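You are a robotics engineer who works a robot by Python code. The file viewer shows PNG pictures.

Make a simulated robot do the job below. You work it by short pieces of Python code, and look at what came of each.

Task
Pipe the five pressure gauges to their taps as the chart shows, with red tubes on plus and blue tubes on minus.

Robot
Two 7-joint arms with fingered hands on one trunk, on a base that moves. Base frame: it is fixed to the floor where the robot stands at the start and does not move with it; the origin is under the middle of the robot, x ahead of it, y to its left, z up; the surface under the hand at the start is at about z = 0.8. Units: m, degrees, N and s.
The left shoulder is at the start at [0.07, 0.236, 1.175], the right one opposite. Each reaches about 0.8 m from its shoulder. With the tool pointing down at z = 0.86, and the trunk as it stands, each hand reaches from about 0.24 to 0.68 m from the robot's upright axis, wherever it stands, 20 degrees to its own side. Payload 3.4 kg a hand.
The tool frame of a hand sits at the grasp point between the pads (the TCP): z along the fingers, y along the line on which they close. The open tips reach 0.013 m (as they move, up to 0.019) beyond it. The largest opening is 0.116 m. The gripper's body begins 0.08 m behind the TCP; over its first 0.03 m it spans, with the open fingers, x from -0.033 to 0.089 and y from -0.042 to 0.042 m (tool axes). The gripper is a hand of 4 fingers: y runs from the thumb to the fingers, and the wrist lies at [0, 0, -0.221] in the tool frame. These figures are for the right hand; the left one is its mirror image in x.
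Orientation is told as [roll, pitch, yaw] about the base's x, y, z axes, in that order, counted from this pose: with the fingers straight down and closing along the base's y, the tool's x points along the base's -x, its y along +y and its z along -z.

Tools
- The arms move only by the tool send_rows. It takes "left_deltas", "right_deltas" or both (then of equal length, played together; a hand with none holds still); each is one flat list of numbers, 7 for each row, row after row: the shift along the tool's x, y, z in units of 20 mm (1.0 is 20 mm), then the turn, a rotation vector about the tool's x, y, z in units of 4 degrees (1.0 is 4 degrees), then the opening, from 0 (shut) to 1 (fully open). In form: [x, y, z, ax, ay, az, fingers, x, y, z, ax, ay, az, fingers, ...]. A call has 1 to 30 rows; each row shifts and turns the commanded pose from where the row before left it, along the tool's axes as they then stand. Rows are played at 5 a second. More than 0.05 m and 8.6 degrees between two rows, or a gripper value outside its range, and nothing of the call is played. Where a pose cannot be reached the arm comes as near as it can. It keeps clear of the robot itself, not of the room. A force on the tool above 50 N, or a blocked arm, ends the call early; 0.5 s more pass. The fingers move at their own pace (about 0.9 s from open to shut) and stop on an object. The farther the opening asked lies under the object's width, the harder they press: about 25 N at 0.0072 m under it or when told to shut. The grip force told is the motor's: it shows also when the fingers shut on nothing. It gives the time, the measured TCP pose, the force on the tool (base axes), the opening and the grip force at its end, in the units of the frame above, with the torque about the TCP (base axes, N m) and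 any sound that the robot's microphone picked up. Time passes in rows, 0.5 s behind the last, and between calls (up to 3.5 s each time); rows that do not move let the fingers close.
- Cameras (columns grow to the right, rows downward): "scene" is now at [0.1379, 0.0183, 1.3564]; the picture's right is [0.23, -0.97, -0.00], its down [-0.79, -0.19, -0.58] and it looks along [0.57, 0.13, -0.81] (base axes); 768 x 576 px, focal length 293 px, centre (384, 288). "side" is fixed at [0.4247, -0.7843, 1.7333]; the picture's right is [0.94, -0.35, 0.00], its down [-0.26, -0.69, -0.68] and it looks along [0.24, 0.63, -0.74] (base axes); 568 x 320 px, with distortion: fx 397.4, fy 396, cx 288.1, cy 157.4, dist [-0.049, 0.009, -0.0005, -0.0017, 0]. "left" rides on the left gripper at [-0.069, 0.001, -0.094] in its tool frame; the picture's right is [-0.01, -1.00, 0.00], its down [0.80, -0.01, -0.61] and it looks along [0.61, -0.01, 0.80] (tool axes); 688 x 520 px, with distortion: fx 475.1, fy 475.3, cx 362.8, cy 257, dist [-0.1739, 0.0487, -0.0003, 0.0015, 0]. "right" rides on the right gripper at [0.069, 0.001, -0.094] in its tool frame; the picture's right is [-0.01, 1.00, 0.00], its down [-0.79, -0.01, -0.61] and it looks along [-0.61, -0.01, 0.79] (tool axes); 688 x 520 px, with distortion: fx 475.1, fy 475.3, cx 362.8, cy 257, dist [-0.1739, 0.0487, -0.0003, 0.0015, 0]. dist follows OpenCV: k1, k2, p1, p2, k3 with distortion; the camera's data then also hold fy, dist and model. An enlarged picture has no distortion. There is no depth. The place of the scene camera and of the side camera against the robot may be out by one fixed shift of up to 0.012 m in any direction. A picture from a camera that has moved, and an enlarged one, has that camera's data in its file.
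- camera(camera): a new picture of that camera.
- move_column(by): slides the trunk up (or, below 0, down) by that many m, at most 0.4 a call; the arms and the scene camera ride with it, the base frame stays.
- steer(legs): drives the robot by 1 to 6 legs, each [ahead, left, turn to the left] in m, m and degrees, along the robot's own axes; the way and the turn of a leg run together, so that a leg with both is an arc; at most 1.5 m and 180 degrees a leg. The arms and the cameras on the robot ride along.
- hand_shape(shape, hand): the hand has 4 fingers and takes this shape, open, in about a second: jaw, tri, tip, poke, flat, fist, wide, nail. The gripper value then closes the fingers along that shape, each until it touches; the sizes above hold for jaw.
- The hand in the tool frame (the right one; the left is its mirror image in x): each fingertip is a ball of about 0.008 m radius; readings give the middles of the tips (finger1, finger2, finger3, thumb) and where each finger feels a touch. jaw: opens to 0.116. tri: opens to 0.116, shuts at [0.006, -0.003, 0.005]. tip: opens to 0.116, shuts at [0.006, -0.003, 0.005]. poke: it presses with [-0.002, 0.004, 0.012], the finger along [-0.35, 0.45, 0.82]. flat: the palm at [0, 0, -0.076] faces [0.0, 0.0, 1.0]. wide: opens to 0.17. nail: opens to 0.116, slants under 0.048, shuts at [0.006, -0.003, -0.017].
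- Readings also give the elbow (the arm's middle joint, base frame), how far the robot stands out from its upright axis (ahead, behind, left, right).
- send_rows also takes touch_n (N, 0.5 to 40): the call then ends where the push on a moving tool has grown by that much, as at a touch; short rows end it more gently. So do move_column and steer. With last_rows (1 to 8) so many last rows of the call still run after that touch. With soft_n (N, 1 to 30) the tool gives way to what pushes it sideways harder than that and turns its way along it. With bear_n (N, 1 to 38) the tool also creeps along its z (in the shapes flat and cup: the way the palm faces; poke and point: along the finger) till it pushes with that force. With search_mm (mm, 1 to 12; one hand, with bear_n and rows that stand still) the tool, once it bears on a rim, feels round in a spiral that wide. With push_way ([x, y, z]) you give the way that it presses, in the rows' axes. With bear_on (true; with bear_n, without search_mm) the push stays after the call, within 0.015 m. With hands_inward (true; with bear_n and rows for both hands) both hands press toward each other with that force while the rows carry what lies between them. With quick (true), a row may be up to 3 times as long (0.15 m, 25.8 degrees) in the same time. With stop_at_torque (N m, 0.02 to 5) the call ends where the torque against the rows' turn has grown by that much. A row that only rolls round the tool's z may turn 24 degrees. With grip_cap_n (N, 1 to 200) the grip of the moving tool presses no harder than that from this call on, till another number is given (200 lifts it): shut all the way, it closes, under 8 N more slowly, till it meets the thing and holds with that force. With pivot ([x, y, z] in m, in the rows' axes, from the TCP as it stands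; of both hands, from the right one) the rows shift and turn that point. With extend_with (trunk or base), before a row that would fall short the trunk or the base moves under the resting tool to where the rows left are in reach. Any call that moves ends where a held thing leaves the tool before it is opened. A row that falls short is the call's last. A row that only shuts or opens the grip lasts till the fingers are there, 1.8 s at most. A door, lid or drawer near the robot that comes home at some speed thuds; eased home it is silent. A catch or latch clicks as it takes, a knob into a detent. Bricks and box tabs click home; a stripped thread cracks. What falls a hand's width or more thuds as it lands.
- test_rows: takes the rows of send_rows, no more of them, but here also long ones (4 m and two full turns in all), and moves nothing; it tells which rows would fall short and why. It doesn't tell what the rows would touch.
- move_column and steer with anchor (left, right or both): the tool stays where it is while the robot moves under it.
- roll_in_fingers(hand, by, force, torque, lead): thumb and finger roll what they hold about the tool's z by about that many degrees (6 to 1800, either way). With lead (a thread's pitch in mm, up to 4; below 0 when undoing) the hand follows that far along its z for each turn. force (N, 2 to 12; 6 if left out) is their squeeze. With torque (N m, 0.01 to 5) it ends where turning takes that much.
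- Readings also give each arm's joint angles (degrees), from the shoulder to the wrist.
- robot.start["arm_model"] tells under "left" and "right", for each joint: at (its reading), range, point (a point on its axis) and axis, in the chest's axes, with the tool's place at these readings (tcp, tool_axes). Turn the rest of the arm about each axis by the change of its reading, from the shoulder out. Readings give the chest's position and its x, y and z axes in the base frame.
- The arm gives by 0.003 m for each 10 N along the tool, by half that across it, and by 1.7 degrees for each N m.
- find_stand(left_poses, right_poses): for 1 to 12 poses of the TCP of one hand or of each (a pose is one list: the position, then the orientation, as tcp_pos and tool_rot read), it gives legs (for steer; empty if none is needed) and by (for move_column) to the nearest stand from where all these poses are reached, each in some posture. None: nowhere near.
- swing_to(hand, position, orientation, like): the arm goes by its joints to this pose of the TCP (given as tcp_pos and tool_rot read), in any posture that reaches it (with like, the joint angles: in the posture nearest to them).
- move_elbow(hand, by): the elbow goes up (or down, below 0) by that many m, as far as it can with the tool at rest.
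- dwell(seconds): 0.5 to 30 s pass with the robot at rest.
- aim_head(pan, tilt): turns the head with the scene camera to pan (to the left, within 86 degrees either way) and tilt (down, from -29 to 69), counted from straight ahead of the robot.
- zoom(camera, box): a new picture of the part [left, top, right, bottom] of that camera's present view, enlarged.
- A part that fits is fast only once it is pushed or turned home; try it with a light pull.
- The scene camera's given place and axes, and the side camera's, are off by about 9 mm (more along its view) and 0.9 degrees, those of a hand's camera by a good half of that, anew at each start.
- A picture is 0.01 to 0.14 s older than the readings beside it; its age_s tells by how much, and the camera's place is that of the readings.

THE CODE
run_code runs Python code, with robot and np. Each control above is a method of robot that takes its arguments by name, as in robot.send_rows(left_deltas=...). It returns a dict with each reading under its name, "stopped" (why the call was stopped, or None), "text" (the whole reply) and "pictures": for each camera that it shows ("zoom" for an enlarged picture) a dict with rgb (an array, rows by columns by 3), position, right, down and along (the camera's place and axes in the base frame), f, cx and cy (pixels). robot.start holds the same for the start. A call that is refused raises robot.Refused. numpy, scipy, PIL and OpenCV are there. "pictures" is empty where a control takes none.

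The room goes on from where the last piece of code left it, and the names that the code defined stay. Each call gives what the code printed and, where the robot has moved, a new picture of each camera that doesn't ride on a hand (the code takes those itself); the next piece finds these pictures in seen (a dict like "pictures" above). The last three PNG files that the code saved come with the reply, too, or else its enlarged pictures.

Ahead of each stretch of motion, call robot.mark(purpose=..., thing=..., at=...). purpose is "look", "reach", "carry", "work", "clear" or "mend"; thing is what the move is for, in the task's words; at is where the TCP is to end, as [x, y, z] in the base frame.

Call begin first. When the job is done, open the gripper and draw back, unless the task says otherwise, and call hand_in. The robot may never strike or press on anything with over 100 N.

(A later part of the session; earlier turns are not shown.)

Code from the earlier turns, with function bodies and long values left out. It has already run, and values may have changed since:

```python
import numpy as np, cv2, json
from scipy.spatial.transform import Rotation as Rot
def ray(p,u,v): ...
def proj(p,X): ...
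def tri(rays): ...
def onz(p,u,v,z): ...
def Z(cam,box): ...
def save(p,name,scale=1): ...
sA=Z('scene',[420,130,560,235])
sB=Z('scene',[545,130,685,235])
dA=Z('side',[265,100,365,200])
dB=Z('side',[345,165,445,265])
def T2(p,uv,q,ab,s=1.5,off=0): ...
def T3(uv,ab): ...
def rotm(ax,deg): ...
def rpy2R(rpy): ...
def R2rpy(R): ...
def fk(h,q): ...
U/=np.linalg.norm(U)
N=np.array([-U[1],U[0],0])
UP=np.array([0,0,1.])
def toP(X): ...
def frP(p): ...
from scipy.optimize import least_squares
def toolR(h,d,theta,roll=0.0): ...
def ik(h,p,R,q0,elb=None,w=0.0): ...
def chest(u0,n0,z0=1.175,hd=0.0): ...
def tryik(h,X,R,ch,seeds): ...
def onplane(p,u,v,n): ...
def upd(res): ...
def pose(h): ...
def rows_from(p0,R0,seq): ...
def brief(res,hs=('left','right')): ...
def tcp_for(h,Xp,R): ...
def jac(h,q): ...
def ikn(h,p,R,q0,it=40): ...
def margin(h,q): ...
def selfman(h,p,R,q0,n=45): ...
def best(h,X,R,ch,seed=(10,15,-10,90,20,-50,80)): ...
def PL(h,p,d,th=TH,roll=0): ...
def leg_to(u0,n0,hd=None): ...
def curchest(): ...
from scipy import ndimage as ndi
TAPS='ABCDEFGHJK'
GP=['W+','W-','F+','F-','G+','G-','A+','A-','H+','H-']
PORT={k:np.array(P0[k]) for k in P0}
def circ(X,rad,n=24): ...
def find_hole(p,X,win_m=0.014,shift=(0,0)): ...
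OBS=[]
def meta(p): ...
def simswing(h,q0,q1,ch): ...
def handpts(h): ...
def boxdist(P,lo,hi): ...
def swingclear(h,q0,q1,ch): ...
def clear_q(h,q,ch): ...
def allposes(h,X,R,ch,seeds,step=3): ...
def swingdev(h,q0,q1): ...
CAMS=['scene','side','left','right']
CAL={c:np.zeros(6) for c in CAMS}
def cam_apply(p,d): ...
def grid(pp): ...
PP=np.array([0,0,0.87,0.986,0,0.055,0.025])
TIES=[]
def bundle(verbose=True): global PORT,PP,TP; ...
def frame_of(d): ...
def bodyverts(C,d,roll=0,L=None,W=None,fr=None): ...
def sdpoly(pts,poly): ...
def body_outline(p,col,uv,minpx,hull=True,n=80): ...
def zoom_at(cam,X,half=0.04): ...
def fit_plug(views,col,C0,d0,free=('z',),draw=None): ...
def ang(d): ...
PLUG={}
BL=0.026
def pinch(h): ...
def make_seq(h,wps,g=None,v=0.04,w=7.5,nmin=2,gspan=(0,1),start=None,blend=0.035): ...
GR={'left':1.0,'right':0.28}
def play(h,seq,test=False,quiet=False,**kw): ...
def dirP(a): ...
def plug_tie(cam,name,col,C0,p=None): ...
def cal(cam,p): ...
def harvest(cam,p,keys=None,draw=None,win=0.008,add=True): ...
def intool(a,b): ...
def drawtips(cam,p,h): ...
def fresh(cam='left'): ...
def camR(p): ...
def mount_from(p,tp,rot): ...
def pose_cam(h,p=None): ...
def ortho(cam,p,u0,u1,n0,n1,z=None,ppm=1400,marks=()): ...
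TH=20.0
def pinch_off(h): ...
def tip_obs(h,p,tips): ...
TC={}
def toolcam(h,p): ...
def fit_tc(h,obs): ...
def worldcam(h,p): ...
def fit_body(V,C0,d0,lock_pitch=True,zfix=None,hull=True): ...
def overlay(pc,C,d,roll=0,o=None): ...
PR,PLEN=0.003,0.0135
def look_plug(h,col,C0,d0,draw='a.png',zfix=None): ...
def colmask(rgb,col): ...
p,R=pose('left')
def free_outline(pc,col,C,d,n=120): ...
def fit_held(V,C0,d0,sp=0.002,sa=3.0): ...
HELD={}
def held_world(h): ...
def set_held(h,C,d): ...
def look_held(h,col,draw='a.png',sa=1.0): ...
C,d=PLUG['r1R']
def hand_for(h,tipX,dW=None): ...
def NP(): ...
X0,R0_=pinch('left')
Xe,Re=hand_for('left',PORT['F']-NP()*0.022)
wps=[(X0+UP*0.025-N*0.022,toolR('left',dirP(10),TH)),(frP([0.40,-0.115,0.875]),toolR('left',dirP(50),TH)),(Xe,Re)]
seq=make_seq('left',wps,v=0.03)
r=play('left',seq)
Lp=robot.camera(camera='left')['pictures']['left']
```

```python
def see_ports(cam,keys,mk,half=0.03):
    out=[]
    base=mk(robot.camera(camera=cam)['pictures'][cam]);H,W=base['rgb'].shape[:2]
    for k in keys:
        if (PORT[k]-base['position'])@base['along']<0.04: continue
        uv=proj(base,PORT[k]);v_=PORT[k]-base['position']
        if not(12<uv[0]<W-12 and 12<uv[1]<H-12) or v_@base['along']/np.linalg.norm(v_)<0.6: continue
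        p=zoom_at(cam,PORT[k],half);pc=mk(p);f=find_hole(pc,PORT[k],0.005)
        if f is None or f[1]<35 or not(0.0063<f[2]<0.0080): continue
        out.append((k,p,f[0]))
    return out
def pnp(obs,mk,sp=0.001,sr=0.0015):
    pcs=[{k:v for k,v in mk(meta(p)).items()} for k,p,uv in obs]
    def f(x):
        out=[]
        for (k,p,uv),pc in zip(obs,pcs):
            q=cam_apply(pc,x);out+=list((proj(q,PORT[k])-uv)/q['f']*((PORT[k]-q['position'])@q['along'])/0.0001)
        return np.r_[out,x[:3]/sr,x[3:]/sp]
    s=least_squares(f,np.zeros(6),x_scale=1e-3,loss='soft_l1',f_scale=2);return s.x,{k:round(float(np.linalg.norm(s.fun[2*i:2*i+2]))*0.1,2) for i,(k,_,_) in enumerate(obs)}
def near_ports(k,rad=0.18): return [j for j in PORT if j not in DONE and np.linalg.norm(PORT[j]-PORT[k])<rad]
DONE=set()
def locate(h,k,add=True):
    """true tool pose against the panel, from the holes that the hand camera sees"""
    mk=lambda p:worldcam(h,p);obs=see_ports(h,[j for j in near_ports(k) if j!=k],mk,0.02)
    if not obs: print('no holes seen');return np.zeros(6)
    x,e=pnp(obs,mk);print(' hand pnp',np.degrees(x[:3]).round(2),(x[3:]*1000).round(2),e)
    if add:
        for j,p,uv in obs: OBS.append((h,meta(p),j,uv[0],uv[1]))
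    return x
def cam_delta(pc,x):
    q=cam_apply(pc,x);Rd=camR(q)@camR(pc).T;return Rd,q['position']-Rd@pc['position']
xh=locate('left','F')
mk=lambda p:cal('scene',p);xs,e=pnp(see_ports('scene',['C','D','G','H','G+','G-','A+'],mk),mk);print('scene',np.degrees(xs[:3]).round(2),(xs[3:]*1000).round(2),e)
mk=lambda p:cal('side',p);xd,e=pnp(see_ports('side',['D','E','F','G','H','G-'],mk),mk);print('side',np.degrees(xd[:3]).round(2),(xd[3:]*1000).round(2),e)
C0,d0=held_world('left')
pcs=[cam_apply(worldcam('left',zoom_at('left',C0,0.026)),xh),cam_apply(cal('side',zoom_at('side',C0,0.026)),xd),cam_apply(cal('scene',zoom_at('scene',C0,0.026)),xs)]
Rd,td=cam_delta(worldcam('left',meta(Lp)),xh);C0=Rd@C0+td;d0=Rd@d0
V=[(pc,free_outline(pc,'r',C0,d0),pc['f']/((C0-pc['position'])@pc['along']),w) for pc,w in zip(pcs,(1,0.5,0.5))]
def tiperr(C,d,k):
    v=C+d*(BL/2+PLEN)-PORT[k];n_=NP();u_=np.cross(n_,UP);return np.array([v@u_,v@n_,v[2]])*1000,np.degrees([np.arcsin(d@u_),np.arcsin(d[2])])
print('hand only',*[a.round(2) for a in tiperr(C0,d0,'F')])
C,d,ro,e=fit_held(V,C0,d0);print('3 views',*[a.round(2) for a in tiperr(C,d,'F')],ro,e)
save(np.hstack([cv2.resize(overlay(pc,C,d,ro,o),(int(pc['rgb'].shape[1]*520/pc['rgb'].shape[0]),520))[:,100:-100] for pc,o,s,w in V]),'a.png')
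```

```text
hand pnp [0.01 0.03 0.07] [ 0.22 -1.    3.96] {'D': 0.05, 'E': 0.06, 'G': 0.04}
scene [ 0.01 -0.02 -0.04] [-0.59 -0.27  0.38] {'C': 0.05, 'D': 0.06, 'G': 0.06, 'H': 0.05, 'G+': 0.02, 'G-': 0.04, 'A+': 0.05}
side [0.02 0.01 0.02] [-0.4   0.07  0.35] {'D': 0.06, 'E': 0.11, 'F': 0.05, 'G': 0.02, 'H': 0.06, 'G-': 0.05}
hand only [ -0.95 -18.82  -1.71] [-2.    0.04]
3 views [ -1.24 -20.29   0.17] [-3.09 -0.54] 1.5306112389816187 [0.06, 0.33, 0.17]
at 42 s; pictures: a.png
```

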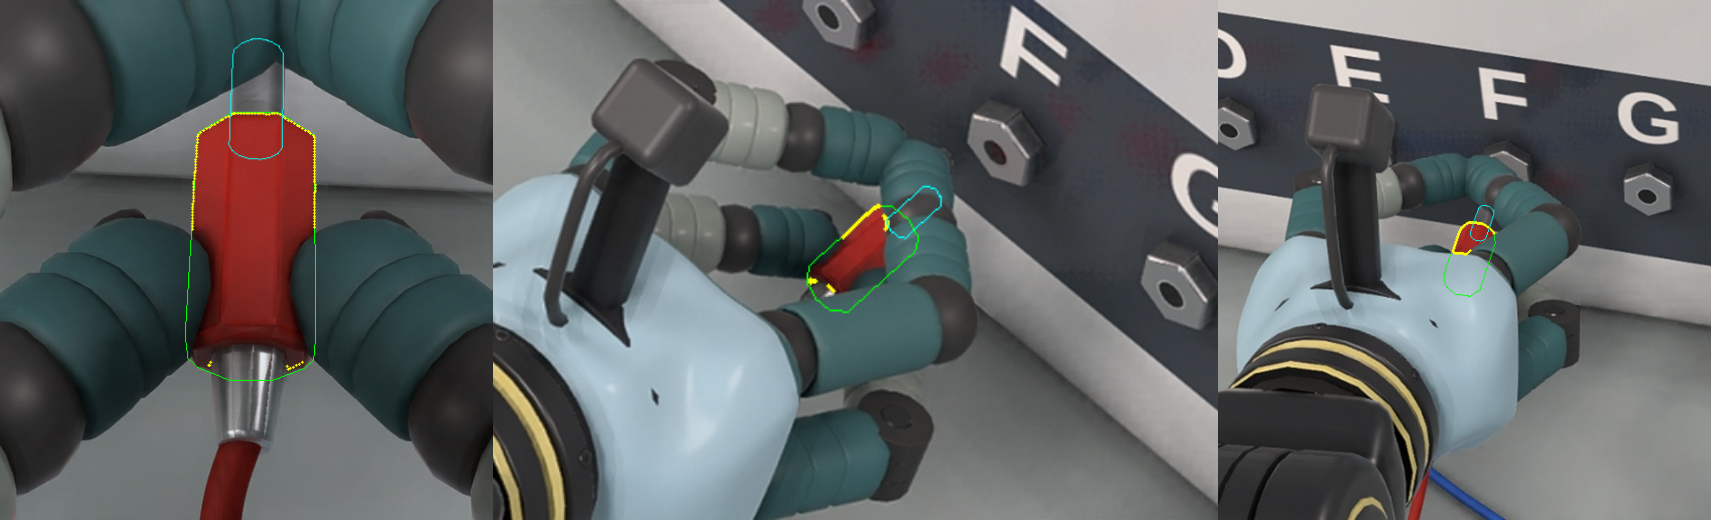

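```python
import inspect
TC.clear()
def bundle(verbose=True,last=None):
    global PP,PORT,TP
    allo=OBS+TIES
    groups={}
    for o in allo: groups.setdefault((o[0],tuple(np.round(o[1]['position'],4))),[]).append(o)
    gk=list(groups);tn=sorted({o[2] for o in TIES});T0=[tri([ray(cal(o[0],o[1]),o[3],o[4]) for o in TIES if o[2]==n])[0] for n in tn]
    pre={}
    for k in gk:
        p=groups[k][0][1];R=camR(p);xy=[]
        for o in groups[k]:
            q=dict(o[1]);q['right'],q['down'],q['along']=np.eye(3);d=ray(q,o[3],o[4])[1];xy.append(d[:2]/d[2])
        sig=np.array([(0.7 if o[2] in PORT else 2.5)/min(o[1]['f'],2000) for o in groups[k]])
        pre[k]=(np.array(p['position'],float),R,np.array(xy),[o[2] for o in groups[k]],sig)
    pr={'scene':(0.012,0.012),'side':(0.012,0.012),'left':(0.007,0.007),'right':(0.007,0.007)}
    def f(x,det=False):
        G=grid(x[:7]);G.update({n:x[31+6*len(gk)+3*i:][:3] for i,n in enumerate(tn)});out=[];dd={}
        for i,k in enumerate(gk):
            ci=CAMS.index(k[0]);nz=x[31+6*i:37+6*i];d=x[7+6*ci:13+6*ci]+nz;o,R,xy,ks,sig=pre[k]
            o2=o+R@d[3:];R2=R@Rot.from_rotvec(d[:3]).as_matrix();Xc=(np.array([G[n] for n in ks])-o2)@R2
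            e=(Xc[:,:2]/Xc[:,2:]-xy);out.append((e/sig[:,None]).ravel());s_=(1e-6,1e-6) if k[0]=='side' else (0.001,0.0008)
            out.append(nz/np.repeat(s_,3))
            if det: dd[k]=(len(ks),round(float(np.sqrt((e**2).sum(1).mean())*Xc[:,2].mean()*1000),2),np.degrees(nz[:3]).round(2),(nz[3:]*1000).round(2))
        for ci,c in enumerate(CAMS): out.append(x[7+6*ci:13+6*ci]/np.repeat(pr[c],3))
        out.append([(x[5]-0.055)/2e-5,(x[6]-0.025)/2e-5,(x[2]-0.875)/0.001])
        return dd if det else np.concatenate(out)
    x0=np.r_[PP,np.concatenate([CAL[c] for c in CAMS]),np.zeros(6*len(gk)),np.ravel(T0)]
    s=least_squares(f,x0,loss='soft_l1',f_scale=3,x_scale='jac',max_nfev=25);x=s.x;sd_=np.sqrt(np.diag(np.linalg.inv(s.jac.T@s.jac)))
    PP=x[:7].copy();PORT=grid(PP);TP={n:x[31+6*len(gk)+3*i:][:3] for i,n in enumerate(tn)}
    for ci,c in enumerate(CAMS): CAL[c]=x[7+6*ci:13+6*ci].copy()
    np.set_printoptions(suppress=True)
    print('panel',PP.round(4),'sd',sd_[:7].round(4))
    for ci,c in enumerate(CAMS): print(c,np.degrees(CAL[c][:3]).round(2),(CAL[c][3:]*1000).round(1),'sd',np.degrees(sd_[7+6*ci:10+6*ci]).round(2),(sd_[10+6*ci:13+6*ci]*1000).round(1))
    if verbose:
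        for k,v in list(f(x,True).items())[-(last or 99):]: print(k[0],toP(k[1]).round(2),v)
bundle();ZT=0.800
print(toolcam('left',{})['position'],{k:toP(v).round(4) for k,v in TP.items()})
xh=locate('left','F',add=False)
mk=lambda p:cal('scene',p);xs,e=pnp(see_ports('scene',['C','D','G','H','G+','G-','A+'],mk),mk);print('scene',np.degrees(xs[:3]).round(2),(xs[3:]*1000).round(2))
mk=lambda p:cal('side',p);xd,e=pnp(see_ports('side',['D','E','F','G','H','G-'],mk),mk);print('side',np.degrees(xd[:3]).round(2),(xd[3:]*1000).round(2))
C0,d0=held_world('left')
pcs=[cam_apply(worldcam('left',zoom_at('left',C0,0.026)),xh),cam_apply(cal('side',zoom_at('side',C0,0.026)),xd),cam_apply(cal('scene',zoom_at('scene',C0,0.026)),xs)]
V=[(pc,free_outline(pc,'r',C0,d0),pc['f']/((C0-pc['position'])@pc['along']),w) for pc,w in zip(pcs,(1,0.5,0.5))]
for BL,BW in [(0.026,0.0129),(0.0257,0.0127),(0.0254,0.0127),(0.025,0.0125)]:
    C,d,ro,e=fit_held(V[:1],C0,d0,sp=0.01,sa=1);print(BL,BW,'hand',*[a.round(2) for a in tiperr(C,d,'F')],round(ro,1),e)
    C,d,ro,e=fit_held(V,C0,d0,sp=0.01);print('     3 views',*[a.round(2) for a in tiperr(C,d,'F')],round(ro,1),e)
```

```text
panel [-0.0039 -0.0008  0.8748  0.9897  0.3708  0.055   0.025 ] sd [0.0007 0.0007 0.0009 0.0009 0.1111 0.     0.    ]
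scene [-0.1   0.75 -0.56] [-8.5 -4.2  4.7] sd [0.09 0.07 0.1 ] [1.2 1.2 1.2]
side [ 0.1   0.31 -0.43] [-9.8  1.2 -3.9] sd [0.12 0.14 0.12] [2.6 2.5 1.3]
left [ 0.23 -0.34  0.22] [ 4.5 -0.8 11.3] sd [0.08 0.11 0.1 ] [0.8 0.8 0.9]
right [-0.2   0.14  0.28] [6.7 5.1 3.1] sd [0.25 0.22 0.17] [2.7 2.9 1.8]
scene [-0.16 -0.52  1.36] (22, 0.04, array([-0.03,  0.01, -0.01]), array([-0.37,  0.56, -0.22]))
side [ 0.69 -0.55  1.73] (25, 0.15, array([ 0.,  0., -0.]), array([-0.,  0., -0.]))
scene [ 0.53 -0.52  1.36] (21, 0.05, array([ 0.01, -0.  ,  0.01]), array([ 0.34, -0.27,  0.24]))
right [ 0.21 -0.52  1.31] (11, 0.17, array([ 0.02, -0.01, -0.  ]), array([-0.05, -0.3 ,  0.03]))
right [ 0.21 -0.52  1.23] (9, 0.26, array([-0.02,  0.01,  0.01]), array([0.13, 0.37, 0.01]))
left [ 0.28 -0.28  1.29] (14, 0.07, array([0.  , 0.01, 0.01]), array([-0.33, -0.06,  0.16]))
left [ 0.36 -0.27  1.11] (2, 0.04, array([ 0.02, -0.04, -0.02]), array([-1.1 , -0.13, -0.71]))
left [ 0.41 -0.12  0.99] (4, 0.03, array([-0.02,  0.03,  0.01]), array([1.64, 0.21, 1.3 ]))
left [ 0.33 -0.12  0.99] (2, 0.01, array([ 0.  , -0.01, -0.  ]), array([-0.03, -0.09, -0.5 ]))
left [ 0.33 -0.12  0.99] (1, 0.0, array([-0.,  0.,  0.]), array([ 0.06,  0.06, -0.01]))
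scene [ 0.53 -0.52  1.36] (2, 0.23, array([ 0.02, -0.  , -0.  ]), array([-0.01, -0.3 ,  0.01]))
[-0.06303744 -0.00320632 -0.08435063] {'b1R': array([ 0.5482, -0.1038,  0.8067]), 'r2R': array([ 0.4547, -0.1472,  0.8066])}
 hand pnp [0.01 0.   0.11] [ 0.36 -0.68  1.77] {'D': 0.02, 'E': 0.04, 'G': 0.05}
scene [-0.03 -0.02 -0.02] [-0.26 -0.77  0.49]
side [0.01 0.02 0.01] [-0.43 -0.06  0.37]
0.026 0.0129 hand [ -1.1  -21.01   1.22] [-2.77 -0.02] 0.5 [0.02]
     3 views [ -1.22 -20.6    0.71] [-3.04  0.03] 0.2 [0.04, 0.27, 0.21]
0.0257 0.0127 hand [ -0.87 -20.25   0.33] [-1.95 -0.05] -5.0 [0.07]
     3 views [ -1.27 -20.8    0.78] [-3.25 -0.84] 0.7 [0.09, 0.27, 0.22]
0.0254 0.0127 hand [ -0.99 -22.03   2.72] [-2.77 -0.04] 0.6 [0.02]
     3 views [ -1.25 -20.8    0.81] [-3.21 -0.76] 0.7 [0.08, 0.26, 0.22]
0.025 0.0125 hand [ -0.87 -23.11   4.32] [-2.76 -0.04] 0.6 [0.02]
     3 views [ -1.21 -21.17   1.84] [-3.38  0.5 ] 0.7 [0.1, 0.17, 0.25]
at 47 s; pictures: 237_zoom.png, 239_zoom.png, 241_zoom.png
```

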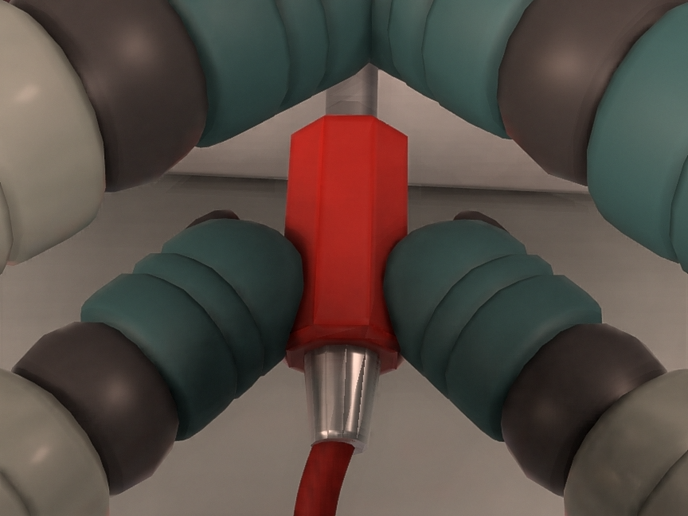

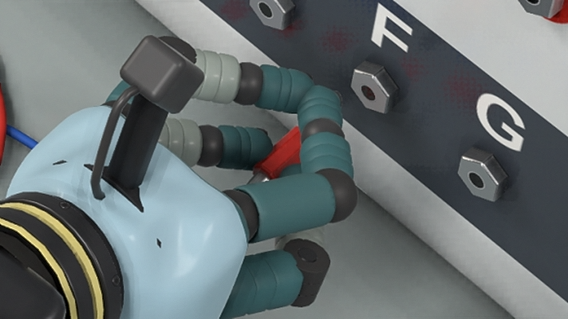

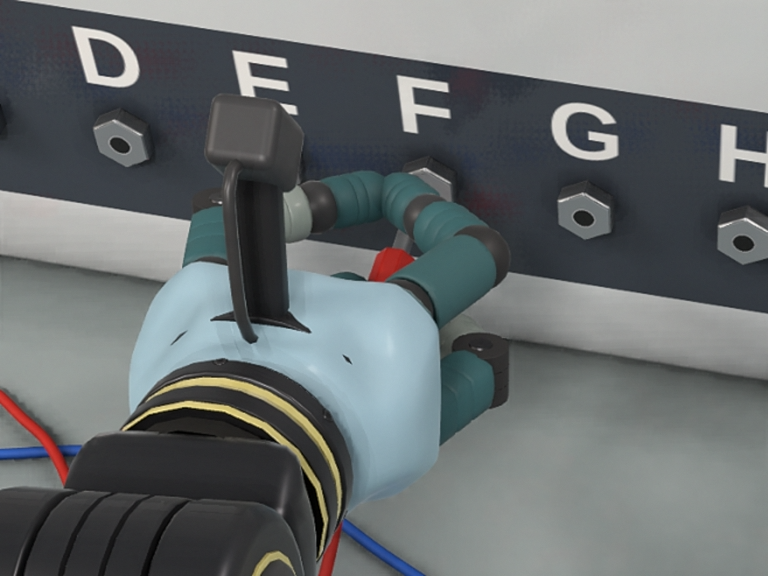

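```python
BL,BW=0.026,0.0129
def measure(h,col,k,three=False,draw='a.png',sa=1.0,add=True):
    xh=locate(h,k,add=add);C0,d0=held_world(h);pw=worldcam(h,zoom_at(h,C0,0.026));pc=cam_apply(pw,xh);Rd,td=cam_delta(pw,xh);C0=Rd@C0+td;d0=Rd@d0;pcs=[pc]
    if three:
        for cam in ('side','scene'):
            mk=lambda p:cal(cam,p);ob=see_ports(cam,[j for j in near_ports(k) if j!=k],mk)
            if len(ob)>=2: pcs.append(cam_apply(cal(cam,zoom_at(cam,C0,0.026)),pnp(ob,mk)[0]))
    V=[(pc,free_outline(pc,col,C0,d0),pc['f']/((C0-pc['position'])@pc['along']),w) for pc,w in zip(pcs,(1,0.5,0.5))];V=[v for v in V if v[1] is not None]
    C,d,ro,e=fit_held(V[:1],C0,d0,sp=0.005,sa=sa);print(' hand view: tip',*[a.round(2) for a in tiperr(C,d,k)],'roll',round(ro,1),e)
    if len(V)>1:
        C,d,ro,e=fit_held(V,C,d,sp=0.005,sa=2);print(' all views: tip',*[a.round(2) for a in tiperr(C,d,k)],'roll',round(ro,1),e)
    set_held(h,Rd.T@(C-td),Rd.T@d);print(' held',HELD[h][0].round(4),HELD[h][1].round(3))
    if draw: save(np.hstack([cv2.resize(overlay(pc,C,d,ro,o),(int(pc['rgb'].shape[1]*520/pc['rgb'].shape[0]),520))[:,60:-60] for pc,o,s,w in V]),draw)
    return C,d
def align_pose(h,C,d,k,gap,turn=1.0,off=(0,0)):
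    n_=NP();rv=np.cross(d,n_);Rc=Rot.from_rotvec(rv*turn).as_matrix();tip=C+d*(BL/2+PLEN);Ct,dt=held_world(h);tipr=Ct+dt*(BL/2+PLEN)
    X,R=pinch(h);return tipr+(PORT[k]-n_*gap+np.cross(n_,UP)*off[0]+UP*off[1]-tip)+Rc@(X-tipr),Rc@R
C,d=measure('left','r','F',three=True,add=False,draw=None)
Xa,Ra=align_pose('left',C,d,'F',0.003)
seq=make_seq('left',[(Xa,Ra)],v=0.008,w=2)
robot.mark(purpose='carry',thing='red tube to tap F',at=seq[-1][0].tolist())
r=play('left',seq)
C,d=measure('left','r','F',three=True)
```

```text
hand pnp [0.01 0.01 0.11] [ 0.33 -0.67  1.74] {'D': 0.02, 'E': 0.06, 'G': 0.06}
 hand view: tip [ -1.12 -21.     1.18] [-2.76 -0.01] roll 0.6 [0.02]
 all views: tip [ -1.23 -20.62   0.73] [-3.04  0.06] roll 0.3 [0.04, 0.27, 0.22]
 held [0.0167 0.0007 0.0076] [-0.336 -0.001  0.942]
t 54.0 stopped: None
left P [ 0.325  -0.0412  0.8949] rot [0.8, -70.2, 21.1] F [ 0.6  0.1 -1.7] w 0.0156 gf 25.0 q [0.8, -6.8, 2.2, 107.5, -3.0, -37.7, 85.5] elb [ 0.34 -0.55  0.9 ]
  > left_touch: [-, [0.0182, 0.0072, 0.0028], [0.0188, -0.0059, 0.0023], -]
  > left joints allow a turn about the tool's z of: [360.0, -10.0]
   err mm [0.7 0.  0.8] deg [-0.14  0.17 -0.09] pinch [ 0.3249 -0.0429  0.8753] rows 4
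 hand pnp [0.01 0.04 0.01] [ 1.43 -0.53  1.01] {'D': 0.01}
 hand view: tip [ 1.8  -2.79  0.26] [-0.07 -0.3 ] roll 1.1 [0.06]
 all views: tip [ 1.61 -3.63  1.24] [-0.59 -0.53] roll 1.9 [0.05, 0.12, 0.25]
 held [0.0165 0.0008 0.0074] [-0.33   0.01   0.944]
at 58 s; pictures: scene, side, a.png
```

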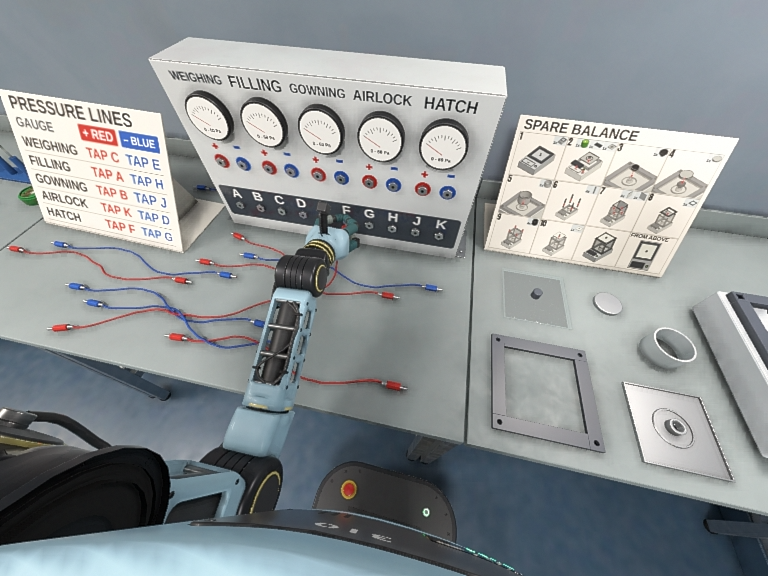

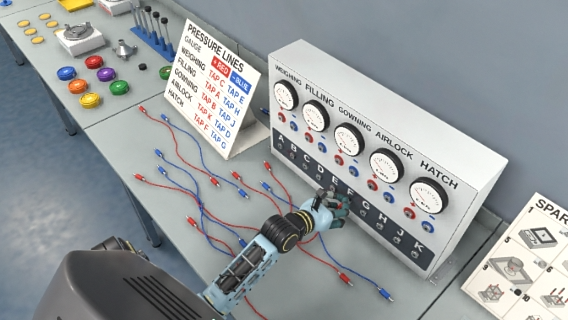

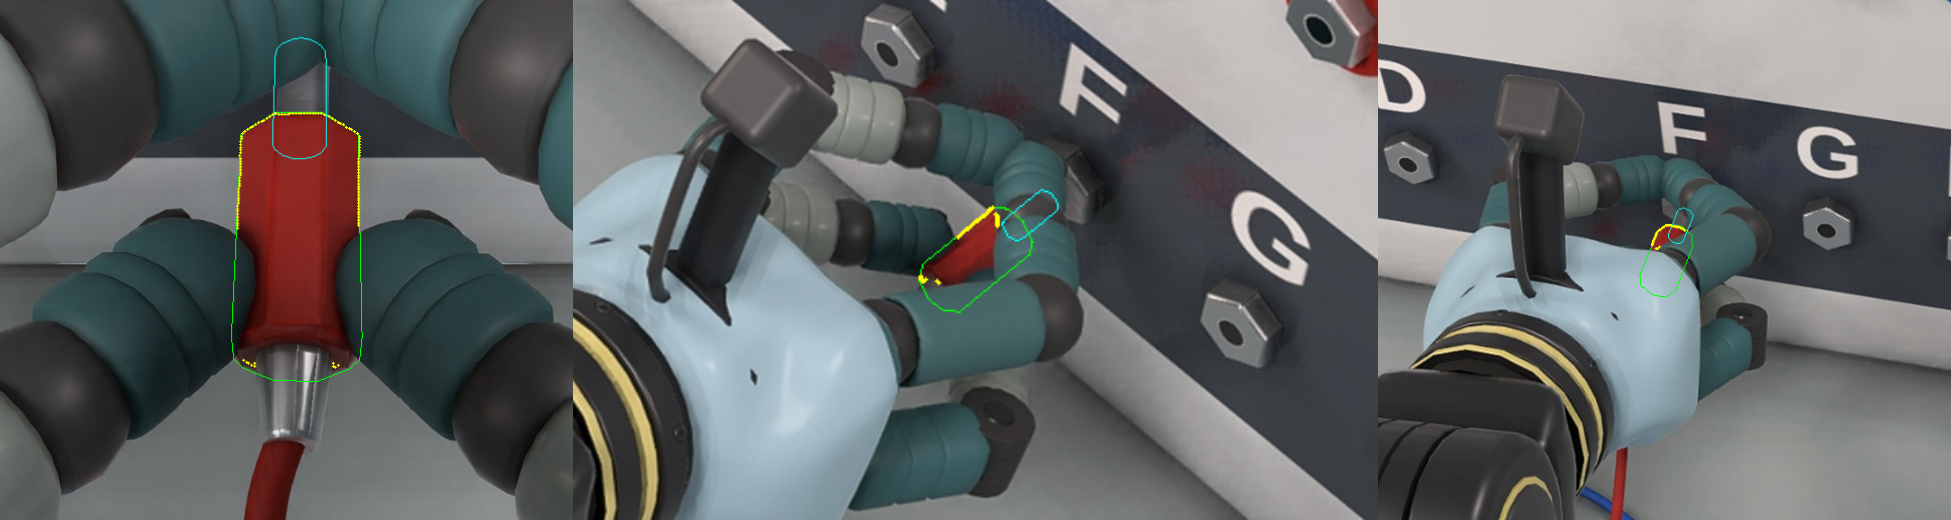

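```python
def Pn(du,dn,dz,k): return PORT[k]+np.cross(NP(),UP)*du+NP()*dn+UP*dz
def rectify(pc,C,hw,hh,ppm=6000):
    u_=np.cross(NP(),UP);W=int(2*hw*ppm);H=int(2*hh*ppm);a,b=np.meshgrid((np.arange(W)+0.5)/ppm-hw,hh-(np.arange(H)+0.5)/ppm)
    X=C+a.reshape(-1,1)*u_+b.reshape(-1,1)*UP;uv=proj(pc,X).reshape(H,W,2).astype(np.float32);Hh,Ww=pc['rgb'].shape[:2]
    ok=(uv[...,0]>=0)&(uv[...,0]<Ww-1)&(uv[...,1]>=0)&(uv[...,1]<Hh-1)
    return cv2.remap(pc['rgb'],uv[...,0],uv[...,1],cv2.INTER_LINEAR),a,b,ok
LM={k:np.array([0,0.0075,0.033 if k in TAPS else 0.034]) for k in PORT};LMA={}
def find_mark(pc,k):
    C=Pn(*LM[k],k)
    if (C-pc['position'])@pc['along']<0.04: return None
    im,a,b,ok=rectify(pc,C,0.02,0.02 if k in TAPS else 0.014);g=ndi.gaussian_filter(im.astype(float),(0.8,0.8,0))
    if k in TAPS:
        v=g.min(2);v[~ok]=np.nan
        if ok.mean()<0.5: return None
        lo,hi=np.nanpercentile(v,35),np.nanpercentile(v,96);m=np.nan_to_num(v)>(lo+hi)/2
        if hi-lo<50: return None
    else:
        v=(g[...,0]-g[...,2])*(1 if k[1]=='+' else -1);v[~ok]=0;lo,hi=np.median(v),np.percentile(v,98.5);m=v>(lo+hi)/2
        if hi-lo<35: return None
    lab,n=ndi.label(m)
    if n==0: return None
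    edge=set(np.unique(np.r_[lab[0],lab[-1],lab[:,0],lab[:,-1],lab[ndi.binary_dilation(~ok,iterations=2)]]))
    c=[(np.sum(lab==i),i) for i in range(1,n+1) if i not in edge]
    if not c: return None
    A,i=max(c);mm=lab==i;X=C+a[mm].mean()*np.cross(NP(),UP)+b[mm].mean()*UP
    return proj(pc,X),A/36.0,X
def holes_in(pc): 
    o=[]
    for k in PORT:
        if (PORT[k]-pc['position'])@pc['along']<0.04: continue
        f=find_hole(pc,PORT[k],0.005)
        if f and f[1]>35 and 0.0063<f[2]<0.008: o.append((k,f[0]))
    return o
refs=[]
for cam,p in [('scene',sA),('scene',sB),('side',dA),('side',dB),('left',Lp)]+[('scene',Z('scene',b)) for b in ([205,135,345,240],[325,150,465,255])]+[('side',Z('side',b)) for b in ([265,100,365,156],[300,140,400,196],[345,185,445,241])]:
    pc=cal(cam,p);ob=[(k,p,uv) for k,uv in holes_in(pc)];x,e=pnp(ob,lambda q:cal(cam,q));refs.append(cam_apply(pc,x));print(cam,len(ob),max(e.values()))
for it in range(2):
  for k in PORT:
    ob=[(pc,find_mark(pc,k)) for pc in refs];ob=[(pc,f) for pc,f in ob if f]
    if not ob: print(k,'none');continue
    A=np.median([f[1] for _,f in ob]);ob=[(pc,f) for pc,f in ob if abs(f[1]/A-1)<0.1]
    X,e=tri([ray(pc,*f[0]) for pc,f in ob]) if len(ob)>1 else (ob[0][1][2],[0]);v=X-PORT[k];LMA[k]=A
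    if it==0: LM[k]=np.array([ob[0][1][2]@np.cross(NP(),UP)-PORT[k]@np.cross(NP(),UP),0.0075,ob[0][1][2][2]-PORT[k][2]])
    else: print(k,len(ob),round(A,1),(np.array([v@np.cross(NP(),UP),v@NP(),v[2]])*1000).round(2),max(e))
```

```text
scene 11 0.03
scene 11 0.05
side 12 0.08
side 12 0.1
left 3 0.06
scene 10 0.04
scene 9 0.05
side 5 0.06
side 7 0.08
side 6 0.05
A 4 242.2 [-0.3   7.4  29.98] 0.0
B 4 330.3 [-0.9   7.35 30.99] 0.0001
C 4 216.9 [-1.51  7.38 31.01] 0.0
D 4 289.8 [-0.96  7.38 31.  ] 0.0001
E 5 275.7 [-1.63  7.37 30.88] 0.0001
F 8 212.6 [-1.87  7.39 32.96] 0.0001
G 5 265.0 [-0.71  7.32 30.64] 0.0
H 4 275.4 [-0.37  7.35 31.07] 0.0001
J 4 175.8 [ 1.45  7.33 30.16] 0.0
K 3 260.1 [-1.88  7.35 31.01] 0.0
W+ 4 91.3 [-0.11  7.27 33.14] 0.0003
W- 4 81.3 [-0.36  7.4  36.86] 0.0
F+ 4 93.9 [-0.49  7.28 33.23] 0.0002
F- 4 81.1 [-0.34  7.41 36.85] 0.0001
G+ 6 96.3 [-0.24  7.34 33.27] 0.0001
G- 5 81.8 [-0.35  7.37 36.86] 0.0001
A+ 5 97.8 [-0.28  7.38 33.29] 0.0
A- 6 80.8 [-0.34  7.38 36.88] 0.0
H+ 4 98.1 [-0.26  7.36 33.32] 0.0
H- 4 81.2 [-0.36  7.37 36.89] 0.0
at 60 s; pictures: 364_zoom.png, 365_zoom.png, 366_zoom.png
```

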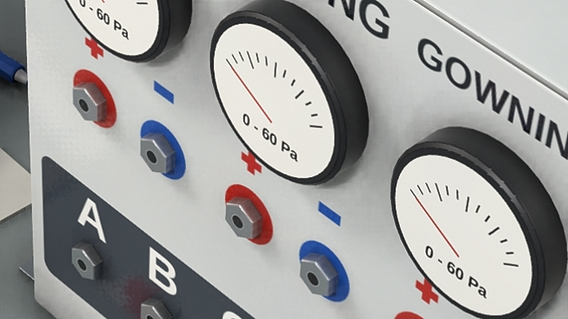

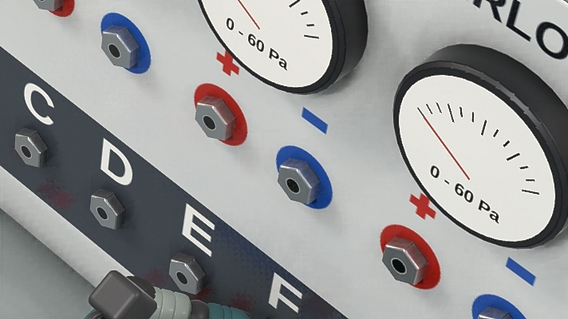

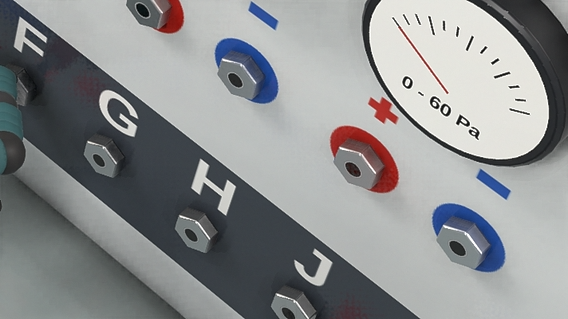

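```python
for k in PORT:
    ob=[(pc,find_mark(pc,k)) for pc in refs];ob=[(pc,f) for pc,f in ob if f and abs(f[1]/LMA[k]-1)<0.1]
    X,e=tri([ray(pc,*f[0]) for pc,f in ob]);v=X-PORT[k];LM[k]=np.array([v@np.cross(NP(),UP),v@NP(),v[2]])
for k in GP: LM[k]=np.array([-0.0003,0.00737,0.0333]) if k[1]=='+' else np.array([-0.00035,0.00738,0.03687])
def PT(k): return Pn(*LM[k[1:]],k[1:]) if k[0]=='m' else PORT[k]
def pnp(obs,mk,sp=0.0012,sr=0.0012):
    pcs=[mk(meta(p)) for k,p,uv in obs]
    def f(x):
        out=[]
        for (k,p,uv),pc in zip(obs,pcs):
            q=cam_apply(pc,x);out+=list((proj(q,PT(k))-uv)/q['f']*((PT(k)-q['position'])@q['along'])/(0.00015 if k[0]=='m' else 0.0001))
        return np.r_[out,x[:3]/sr,x[3:]/sp]
    s=least_squares(f,np.zeros(6),x_scale=1e-3,loss='soft_l1',f_scale=2);return s.x,{k:round(float(np.linalg.norm(s.fun[2*i:2*i+2]))*(0.15 if k[0]=='m' else 0.1),2) for i,(k,_,_) in enumerate(obs)}
def see_marks(p,mk,k,rad=0.17):
    pc=mk(p);out=[]
    for j in PORT:
        v_=PT('m'+j)-pc['position']
        if np.linalg.norm(PORT[j]-PORT[k])>rad or v_@pc['along']/np.linalg.norm(v_)<0.65: continue
        f=find_mark(pc,j)
        if f and abs(f[1]/LMA[j]-1)<0.12: out.append(('m'+j,p,f[0]))
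    return out
def locate(h,k,add=True):
    mk=lambda p:worldcam(h,p);obs=see_ports(h,[j for j in near_ports(k) if j!=k],mk,0.02);p=robot.camera(camera=h)['pictures'][h];LASTP[h]=p
    om=see_marks(p,mk,k)
    if not obs+om: print('no landmarks seen');return np.zeros(6)
    x,e=pnp(obs+om,mk);print(' hand pnp',np.degrees(x[:3]).round(2),(x[3:]*1000).round(2),e)
    if add:
        for j,q,uv in obs: q=meta(q);q.update({a:p[a] for a in ('position','right','down','along')});OBS.append((h,q,j,uv[0],uv[1]))
    return x
LASTP={}
C,d=measure('left','r','F',three=True,add=False);save(LASTP['left'],'b.png')
```

```text
hand pnp [-0.    0.    0.03] [ 0.82 -0.47  2.14] {'mE': 0.11, 'mF': 0.05, 'mG': 0.07}
 hand view: tip [ 1.27 -2.38 -0.7 ] [ 0.37 -0.64] roll 1.1 [0.06]
 all views: tip [ 1.09 -2.84  0.1 ] [-0.21 -0.32] roll 1.2 [0.05, 0.23, 0.14]
 held [0.0167 0.0008 0.0078] [-0.333  0.003  0.943]
at 65 s; pictures: a.png, b.png
```

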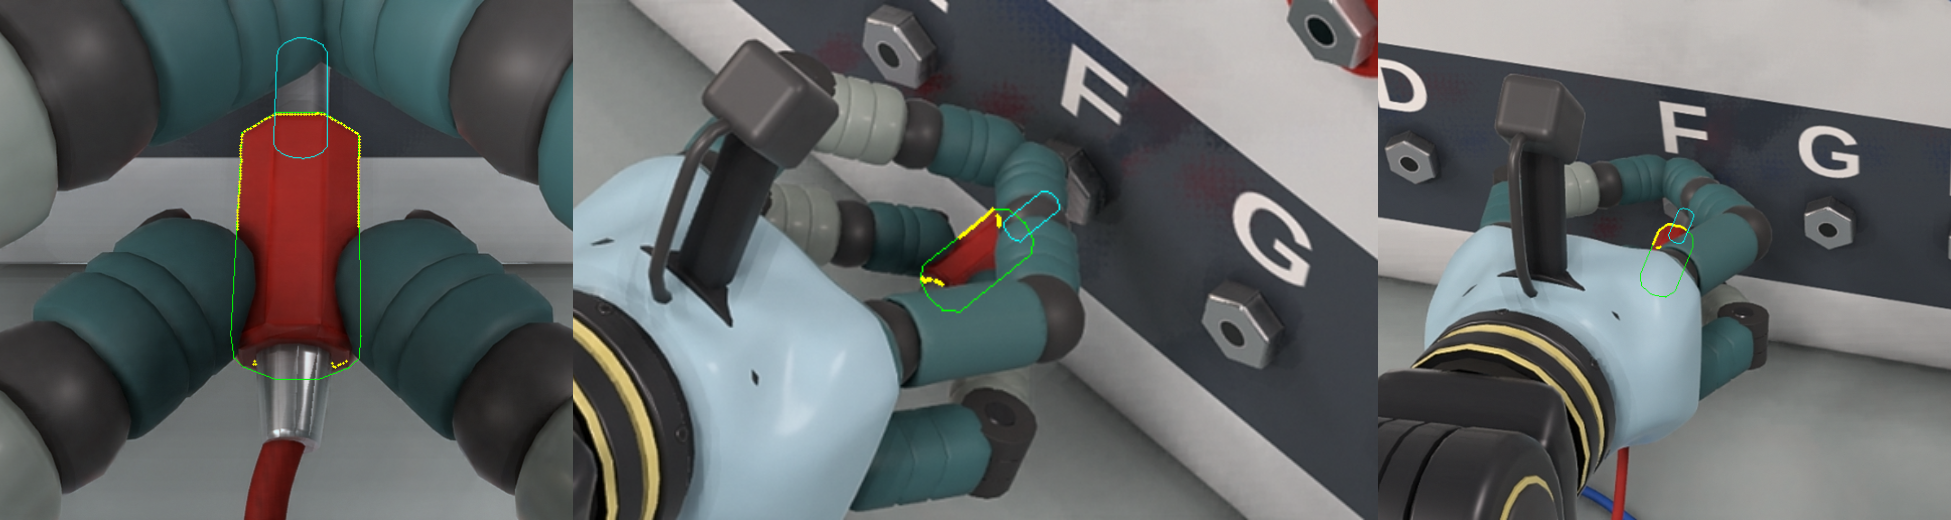

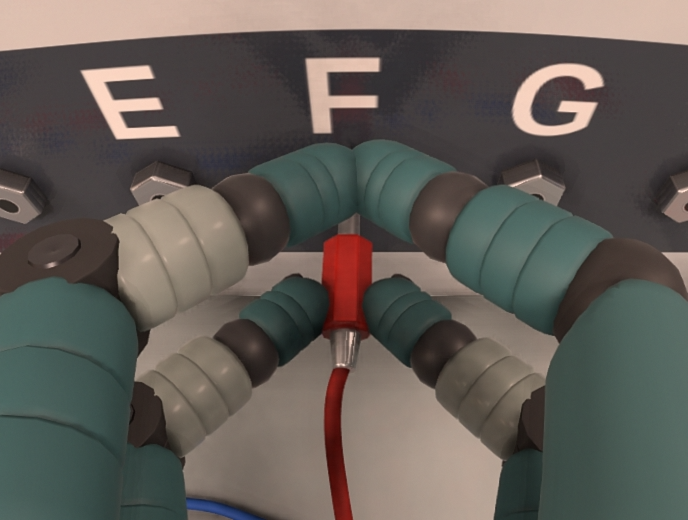

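```python
def feed_seq(h,Xa,Ra,steps,g=None):
    g=GR[h] if g is None else g
    return [(tcp_for(h,Xa+NP()*s,Ra),Ra,g) for s in steps]
Xa,Ra=align_pose('left',C,d,'F',0.0,turn=0)
seq=feed_seq('left',Xa,Ra,[-0.002,-0.001,0.0,0.0012,0.0025,0.004,0.006,0.008])
robot.mark(purpose='work',thing='red tube into tap F',at=seq[-1][0].tolist())
r=play('left',seq,touch_n=5)
C,d=measure('left','r','F',three=True,add=False,sa=3)
```

```text
t 67.3 stopped: None
left P [ 0.3235 -0.0321  0.8945] rot [0.8, -70.1, 21.0] F [ 0.5 -4.   0.7] w 0.0156 gf 25.4 q [2.8, -6.5, 2.5, 105.3, -2.6, -37.7, 85.3] elb [ 0.34 -0.54  0.91]
  > left_touch: [-, [0.0192, 0.007, 0.0013], [0.0189, -0.006, 0.0023], -]
  > left joints allow a turn about the tool's z of: [360.0, -10.0]
   err mm [-0.3 -1.8 -0.3] deg [-0.1  0.  -0.1] pinch [ 0.3234 -0.0339  0.8749] rows 8
 hand pnp [0.   0.03 0.01] [ 0.69 -0.83  1.68] {'mE': 0.29, 'mF': 1.11, 'mG': 0.21}
 hand view: tip [-0.21  6.44 -1.  ] [ 0.27 -2.29] roll 1.4 [0.12]
 all views: tip [-0.44  6.21 -1.02] [-0.3  -3.25] roll 2.1 [0.1, 0.32]
 held [0.0167 0.0008 0.0077] [-0.286  0.006  0.958]
at 71 s; pictures: scene, side, a.png
```

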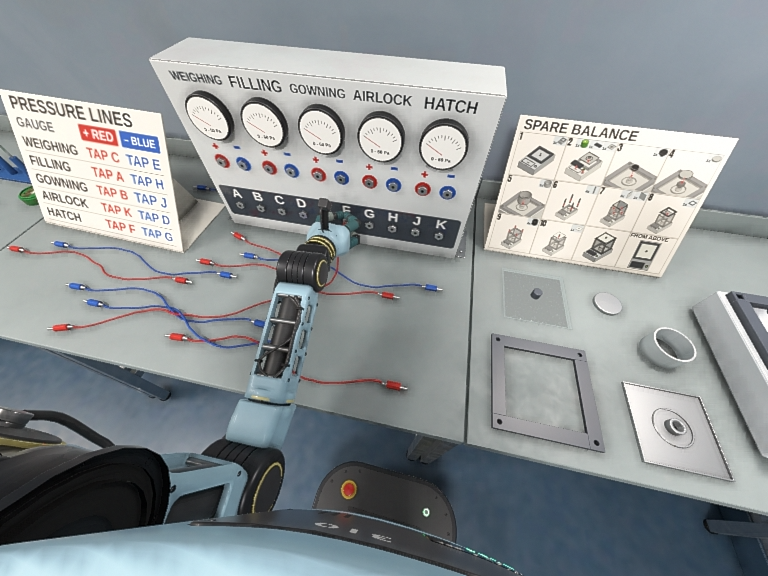

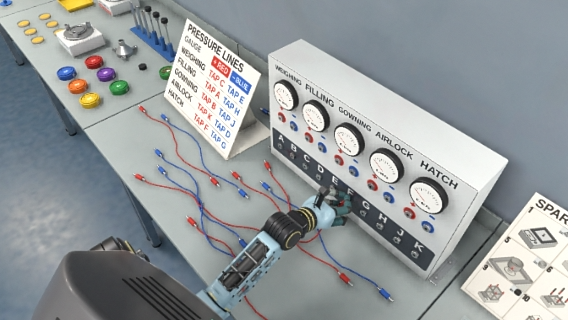

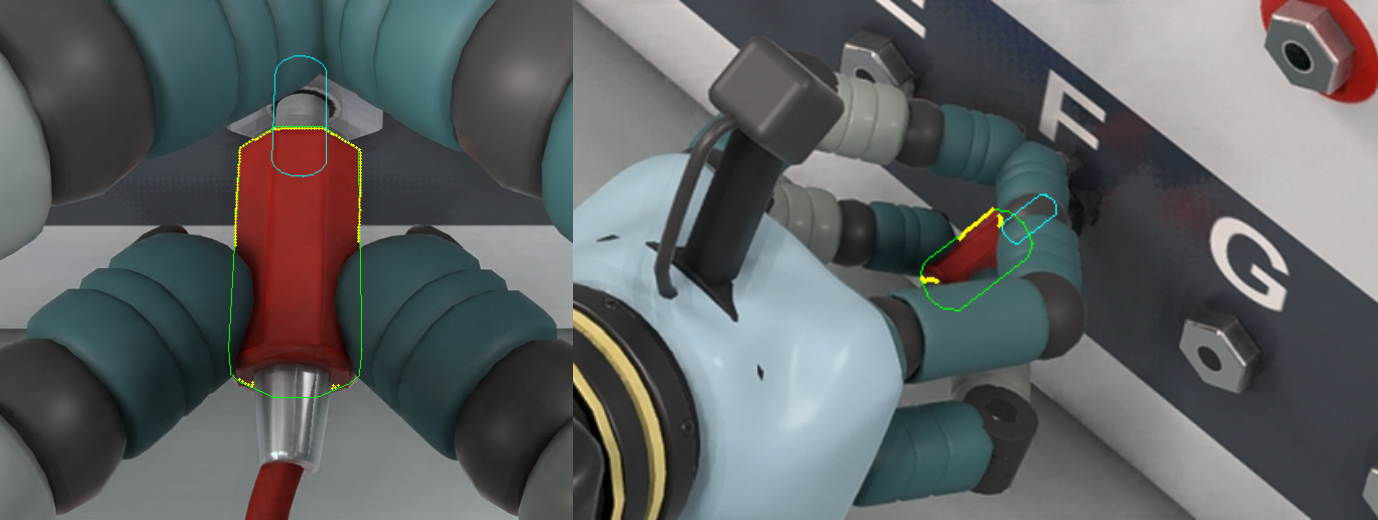

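```python
X,R=pinch('left')
seq=feed_seq('left',X,R,[0.002,0.004,0.0055,0.007,0.0085,0.010])
robot.mark(purpose='work',thing='red tube into tap F',at=seq[-1][0].tolist())
r=play('left',seq,touch_n=12);print(r['left_fingertips'])
C,d=measure('left','r','F',three=True,add=False,sa=3);save(LASTP['left'],'b.png')
```

```text
t 72.2 stopped: None
left P [ 0.3233 -0.0248  0.8951] rot [0.6, -69.9, 21.2] F [ -0.2 -10.    0.8] w 0.0157 gf 25.0 q [4.6, -6.5, 2.7, 103.3, -2.6, -37.8, 85.3] elb [ 0.34 -0.53  0.9 ]
  > left_touch: [-, [0.019, 0.0071, 0.0018], [0.018, -0.0063, 0.0022], -]
  > left joints allow a turn about the tool's z of: [360.0, -10.0]
  > heard: snap
   err mm [-0.2 -2.7  0.6] deg [-0.2  -0.07  0.01] pinch [ 0.3232 -0.0266  0.8755] rows 6
[[-0.019, 0.0029, -0.0018], [0.0189, 0.0109, 0.0023], [0.019, -0.0114, 0.0019], [-0.0193, -0.0068, 0.0006]]
 hand pnp [0.   0.   0.02] [ 1.09 -0.77  2.12] {'mE': 0.07, 'mG': 0.05}
 hand view: tip [ 0.44 11.56  5.57] [ 0.5  -0.51] roll -1.1 [0.25]
 all views: tip [ 0.23 14.32  2.32] [0.31 0.69] roll -1.1 [0.08, 0.4, 0.32]
 held [0.0152 0.0005 0.0079] [-0.355 -0.005  0.935]
at 76 s; pictures: scene, side, a.png, b.png
```

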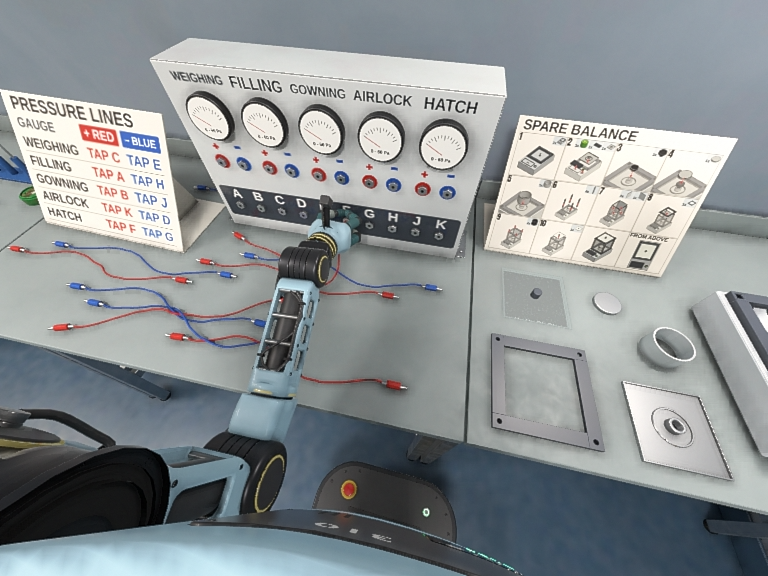

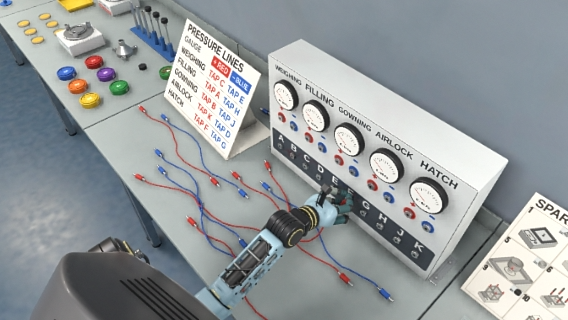

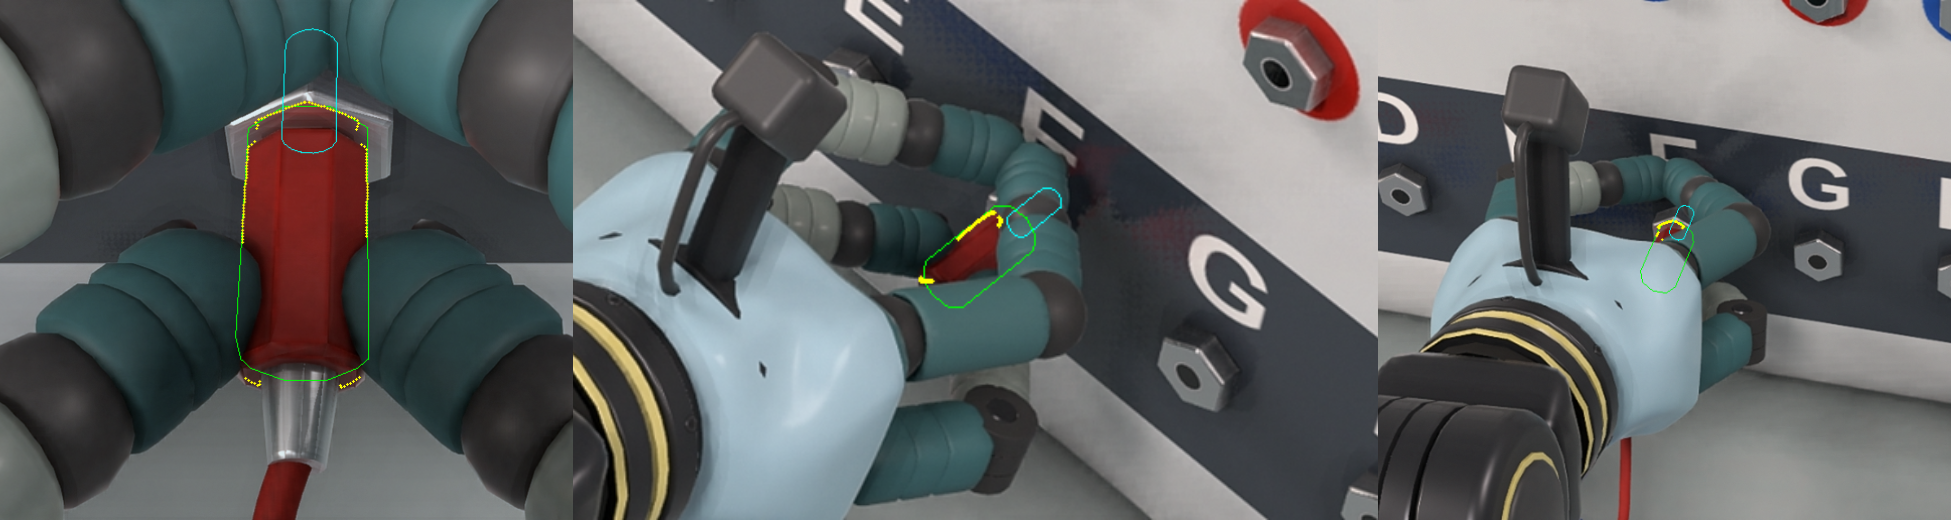

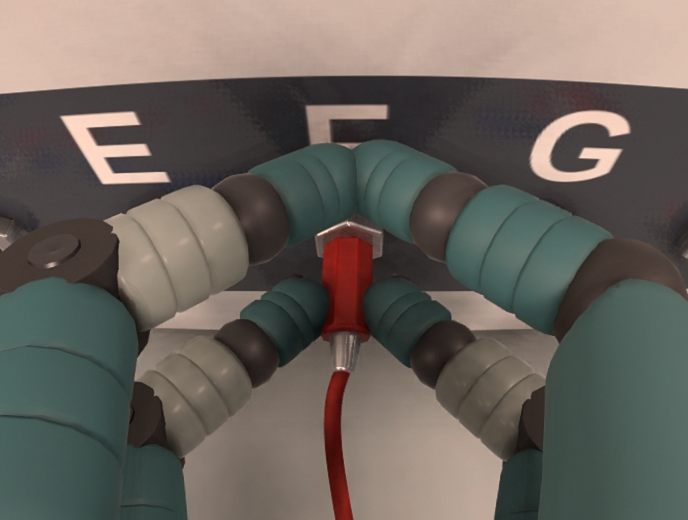

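```python
X,R=pinch('left')
seq=feed_seq('left',X,R,[-0.003,-0.0048,-0.0048,-0.0048])
robot.mark(purpose='work',thing='light pull on the red tube in tap F',at=seq[-1][0].tolist())
r=play('left',seq)
save(zoom_at('left',held_world('left')[0],0.026),'a.png')
```

```text
t 76.4 stopped: None
left P [ 0.3232 -0.0253  0.8949] rot [0.7, -70.2, 21.1] F [ 1.7 -0.2  2.7] w 0.0157 gf 24.8 q [4.1, -6.4, 2.7, 103.8, -2.3, -37.3, 85.2] elb [ 0.34 -0.53  0.9 ]
  > left_touch: [-, [0.0186, 0.0071, 0.0022], [0.0193, -0.0059, 0.001], -]
  > left joints allow a turn about the tool's z of: [360.0, -10.0]
   err mm [-0.1  4.3 -0.2] deg [ 0.3   0.03 -0.01] pinch [ 0.3231 -0.027   0.8753] rows 4
at 76 s; pictures: scene, side, a.png
```

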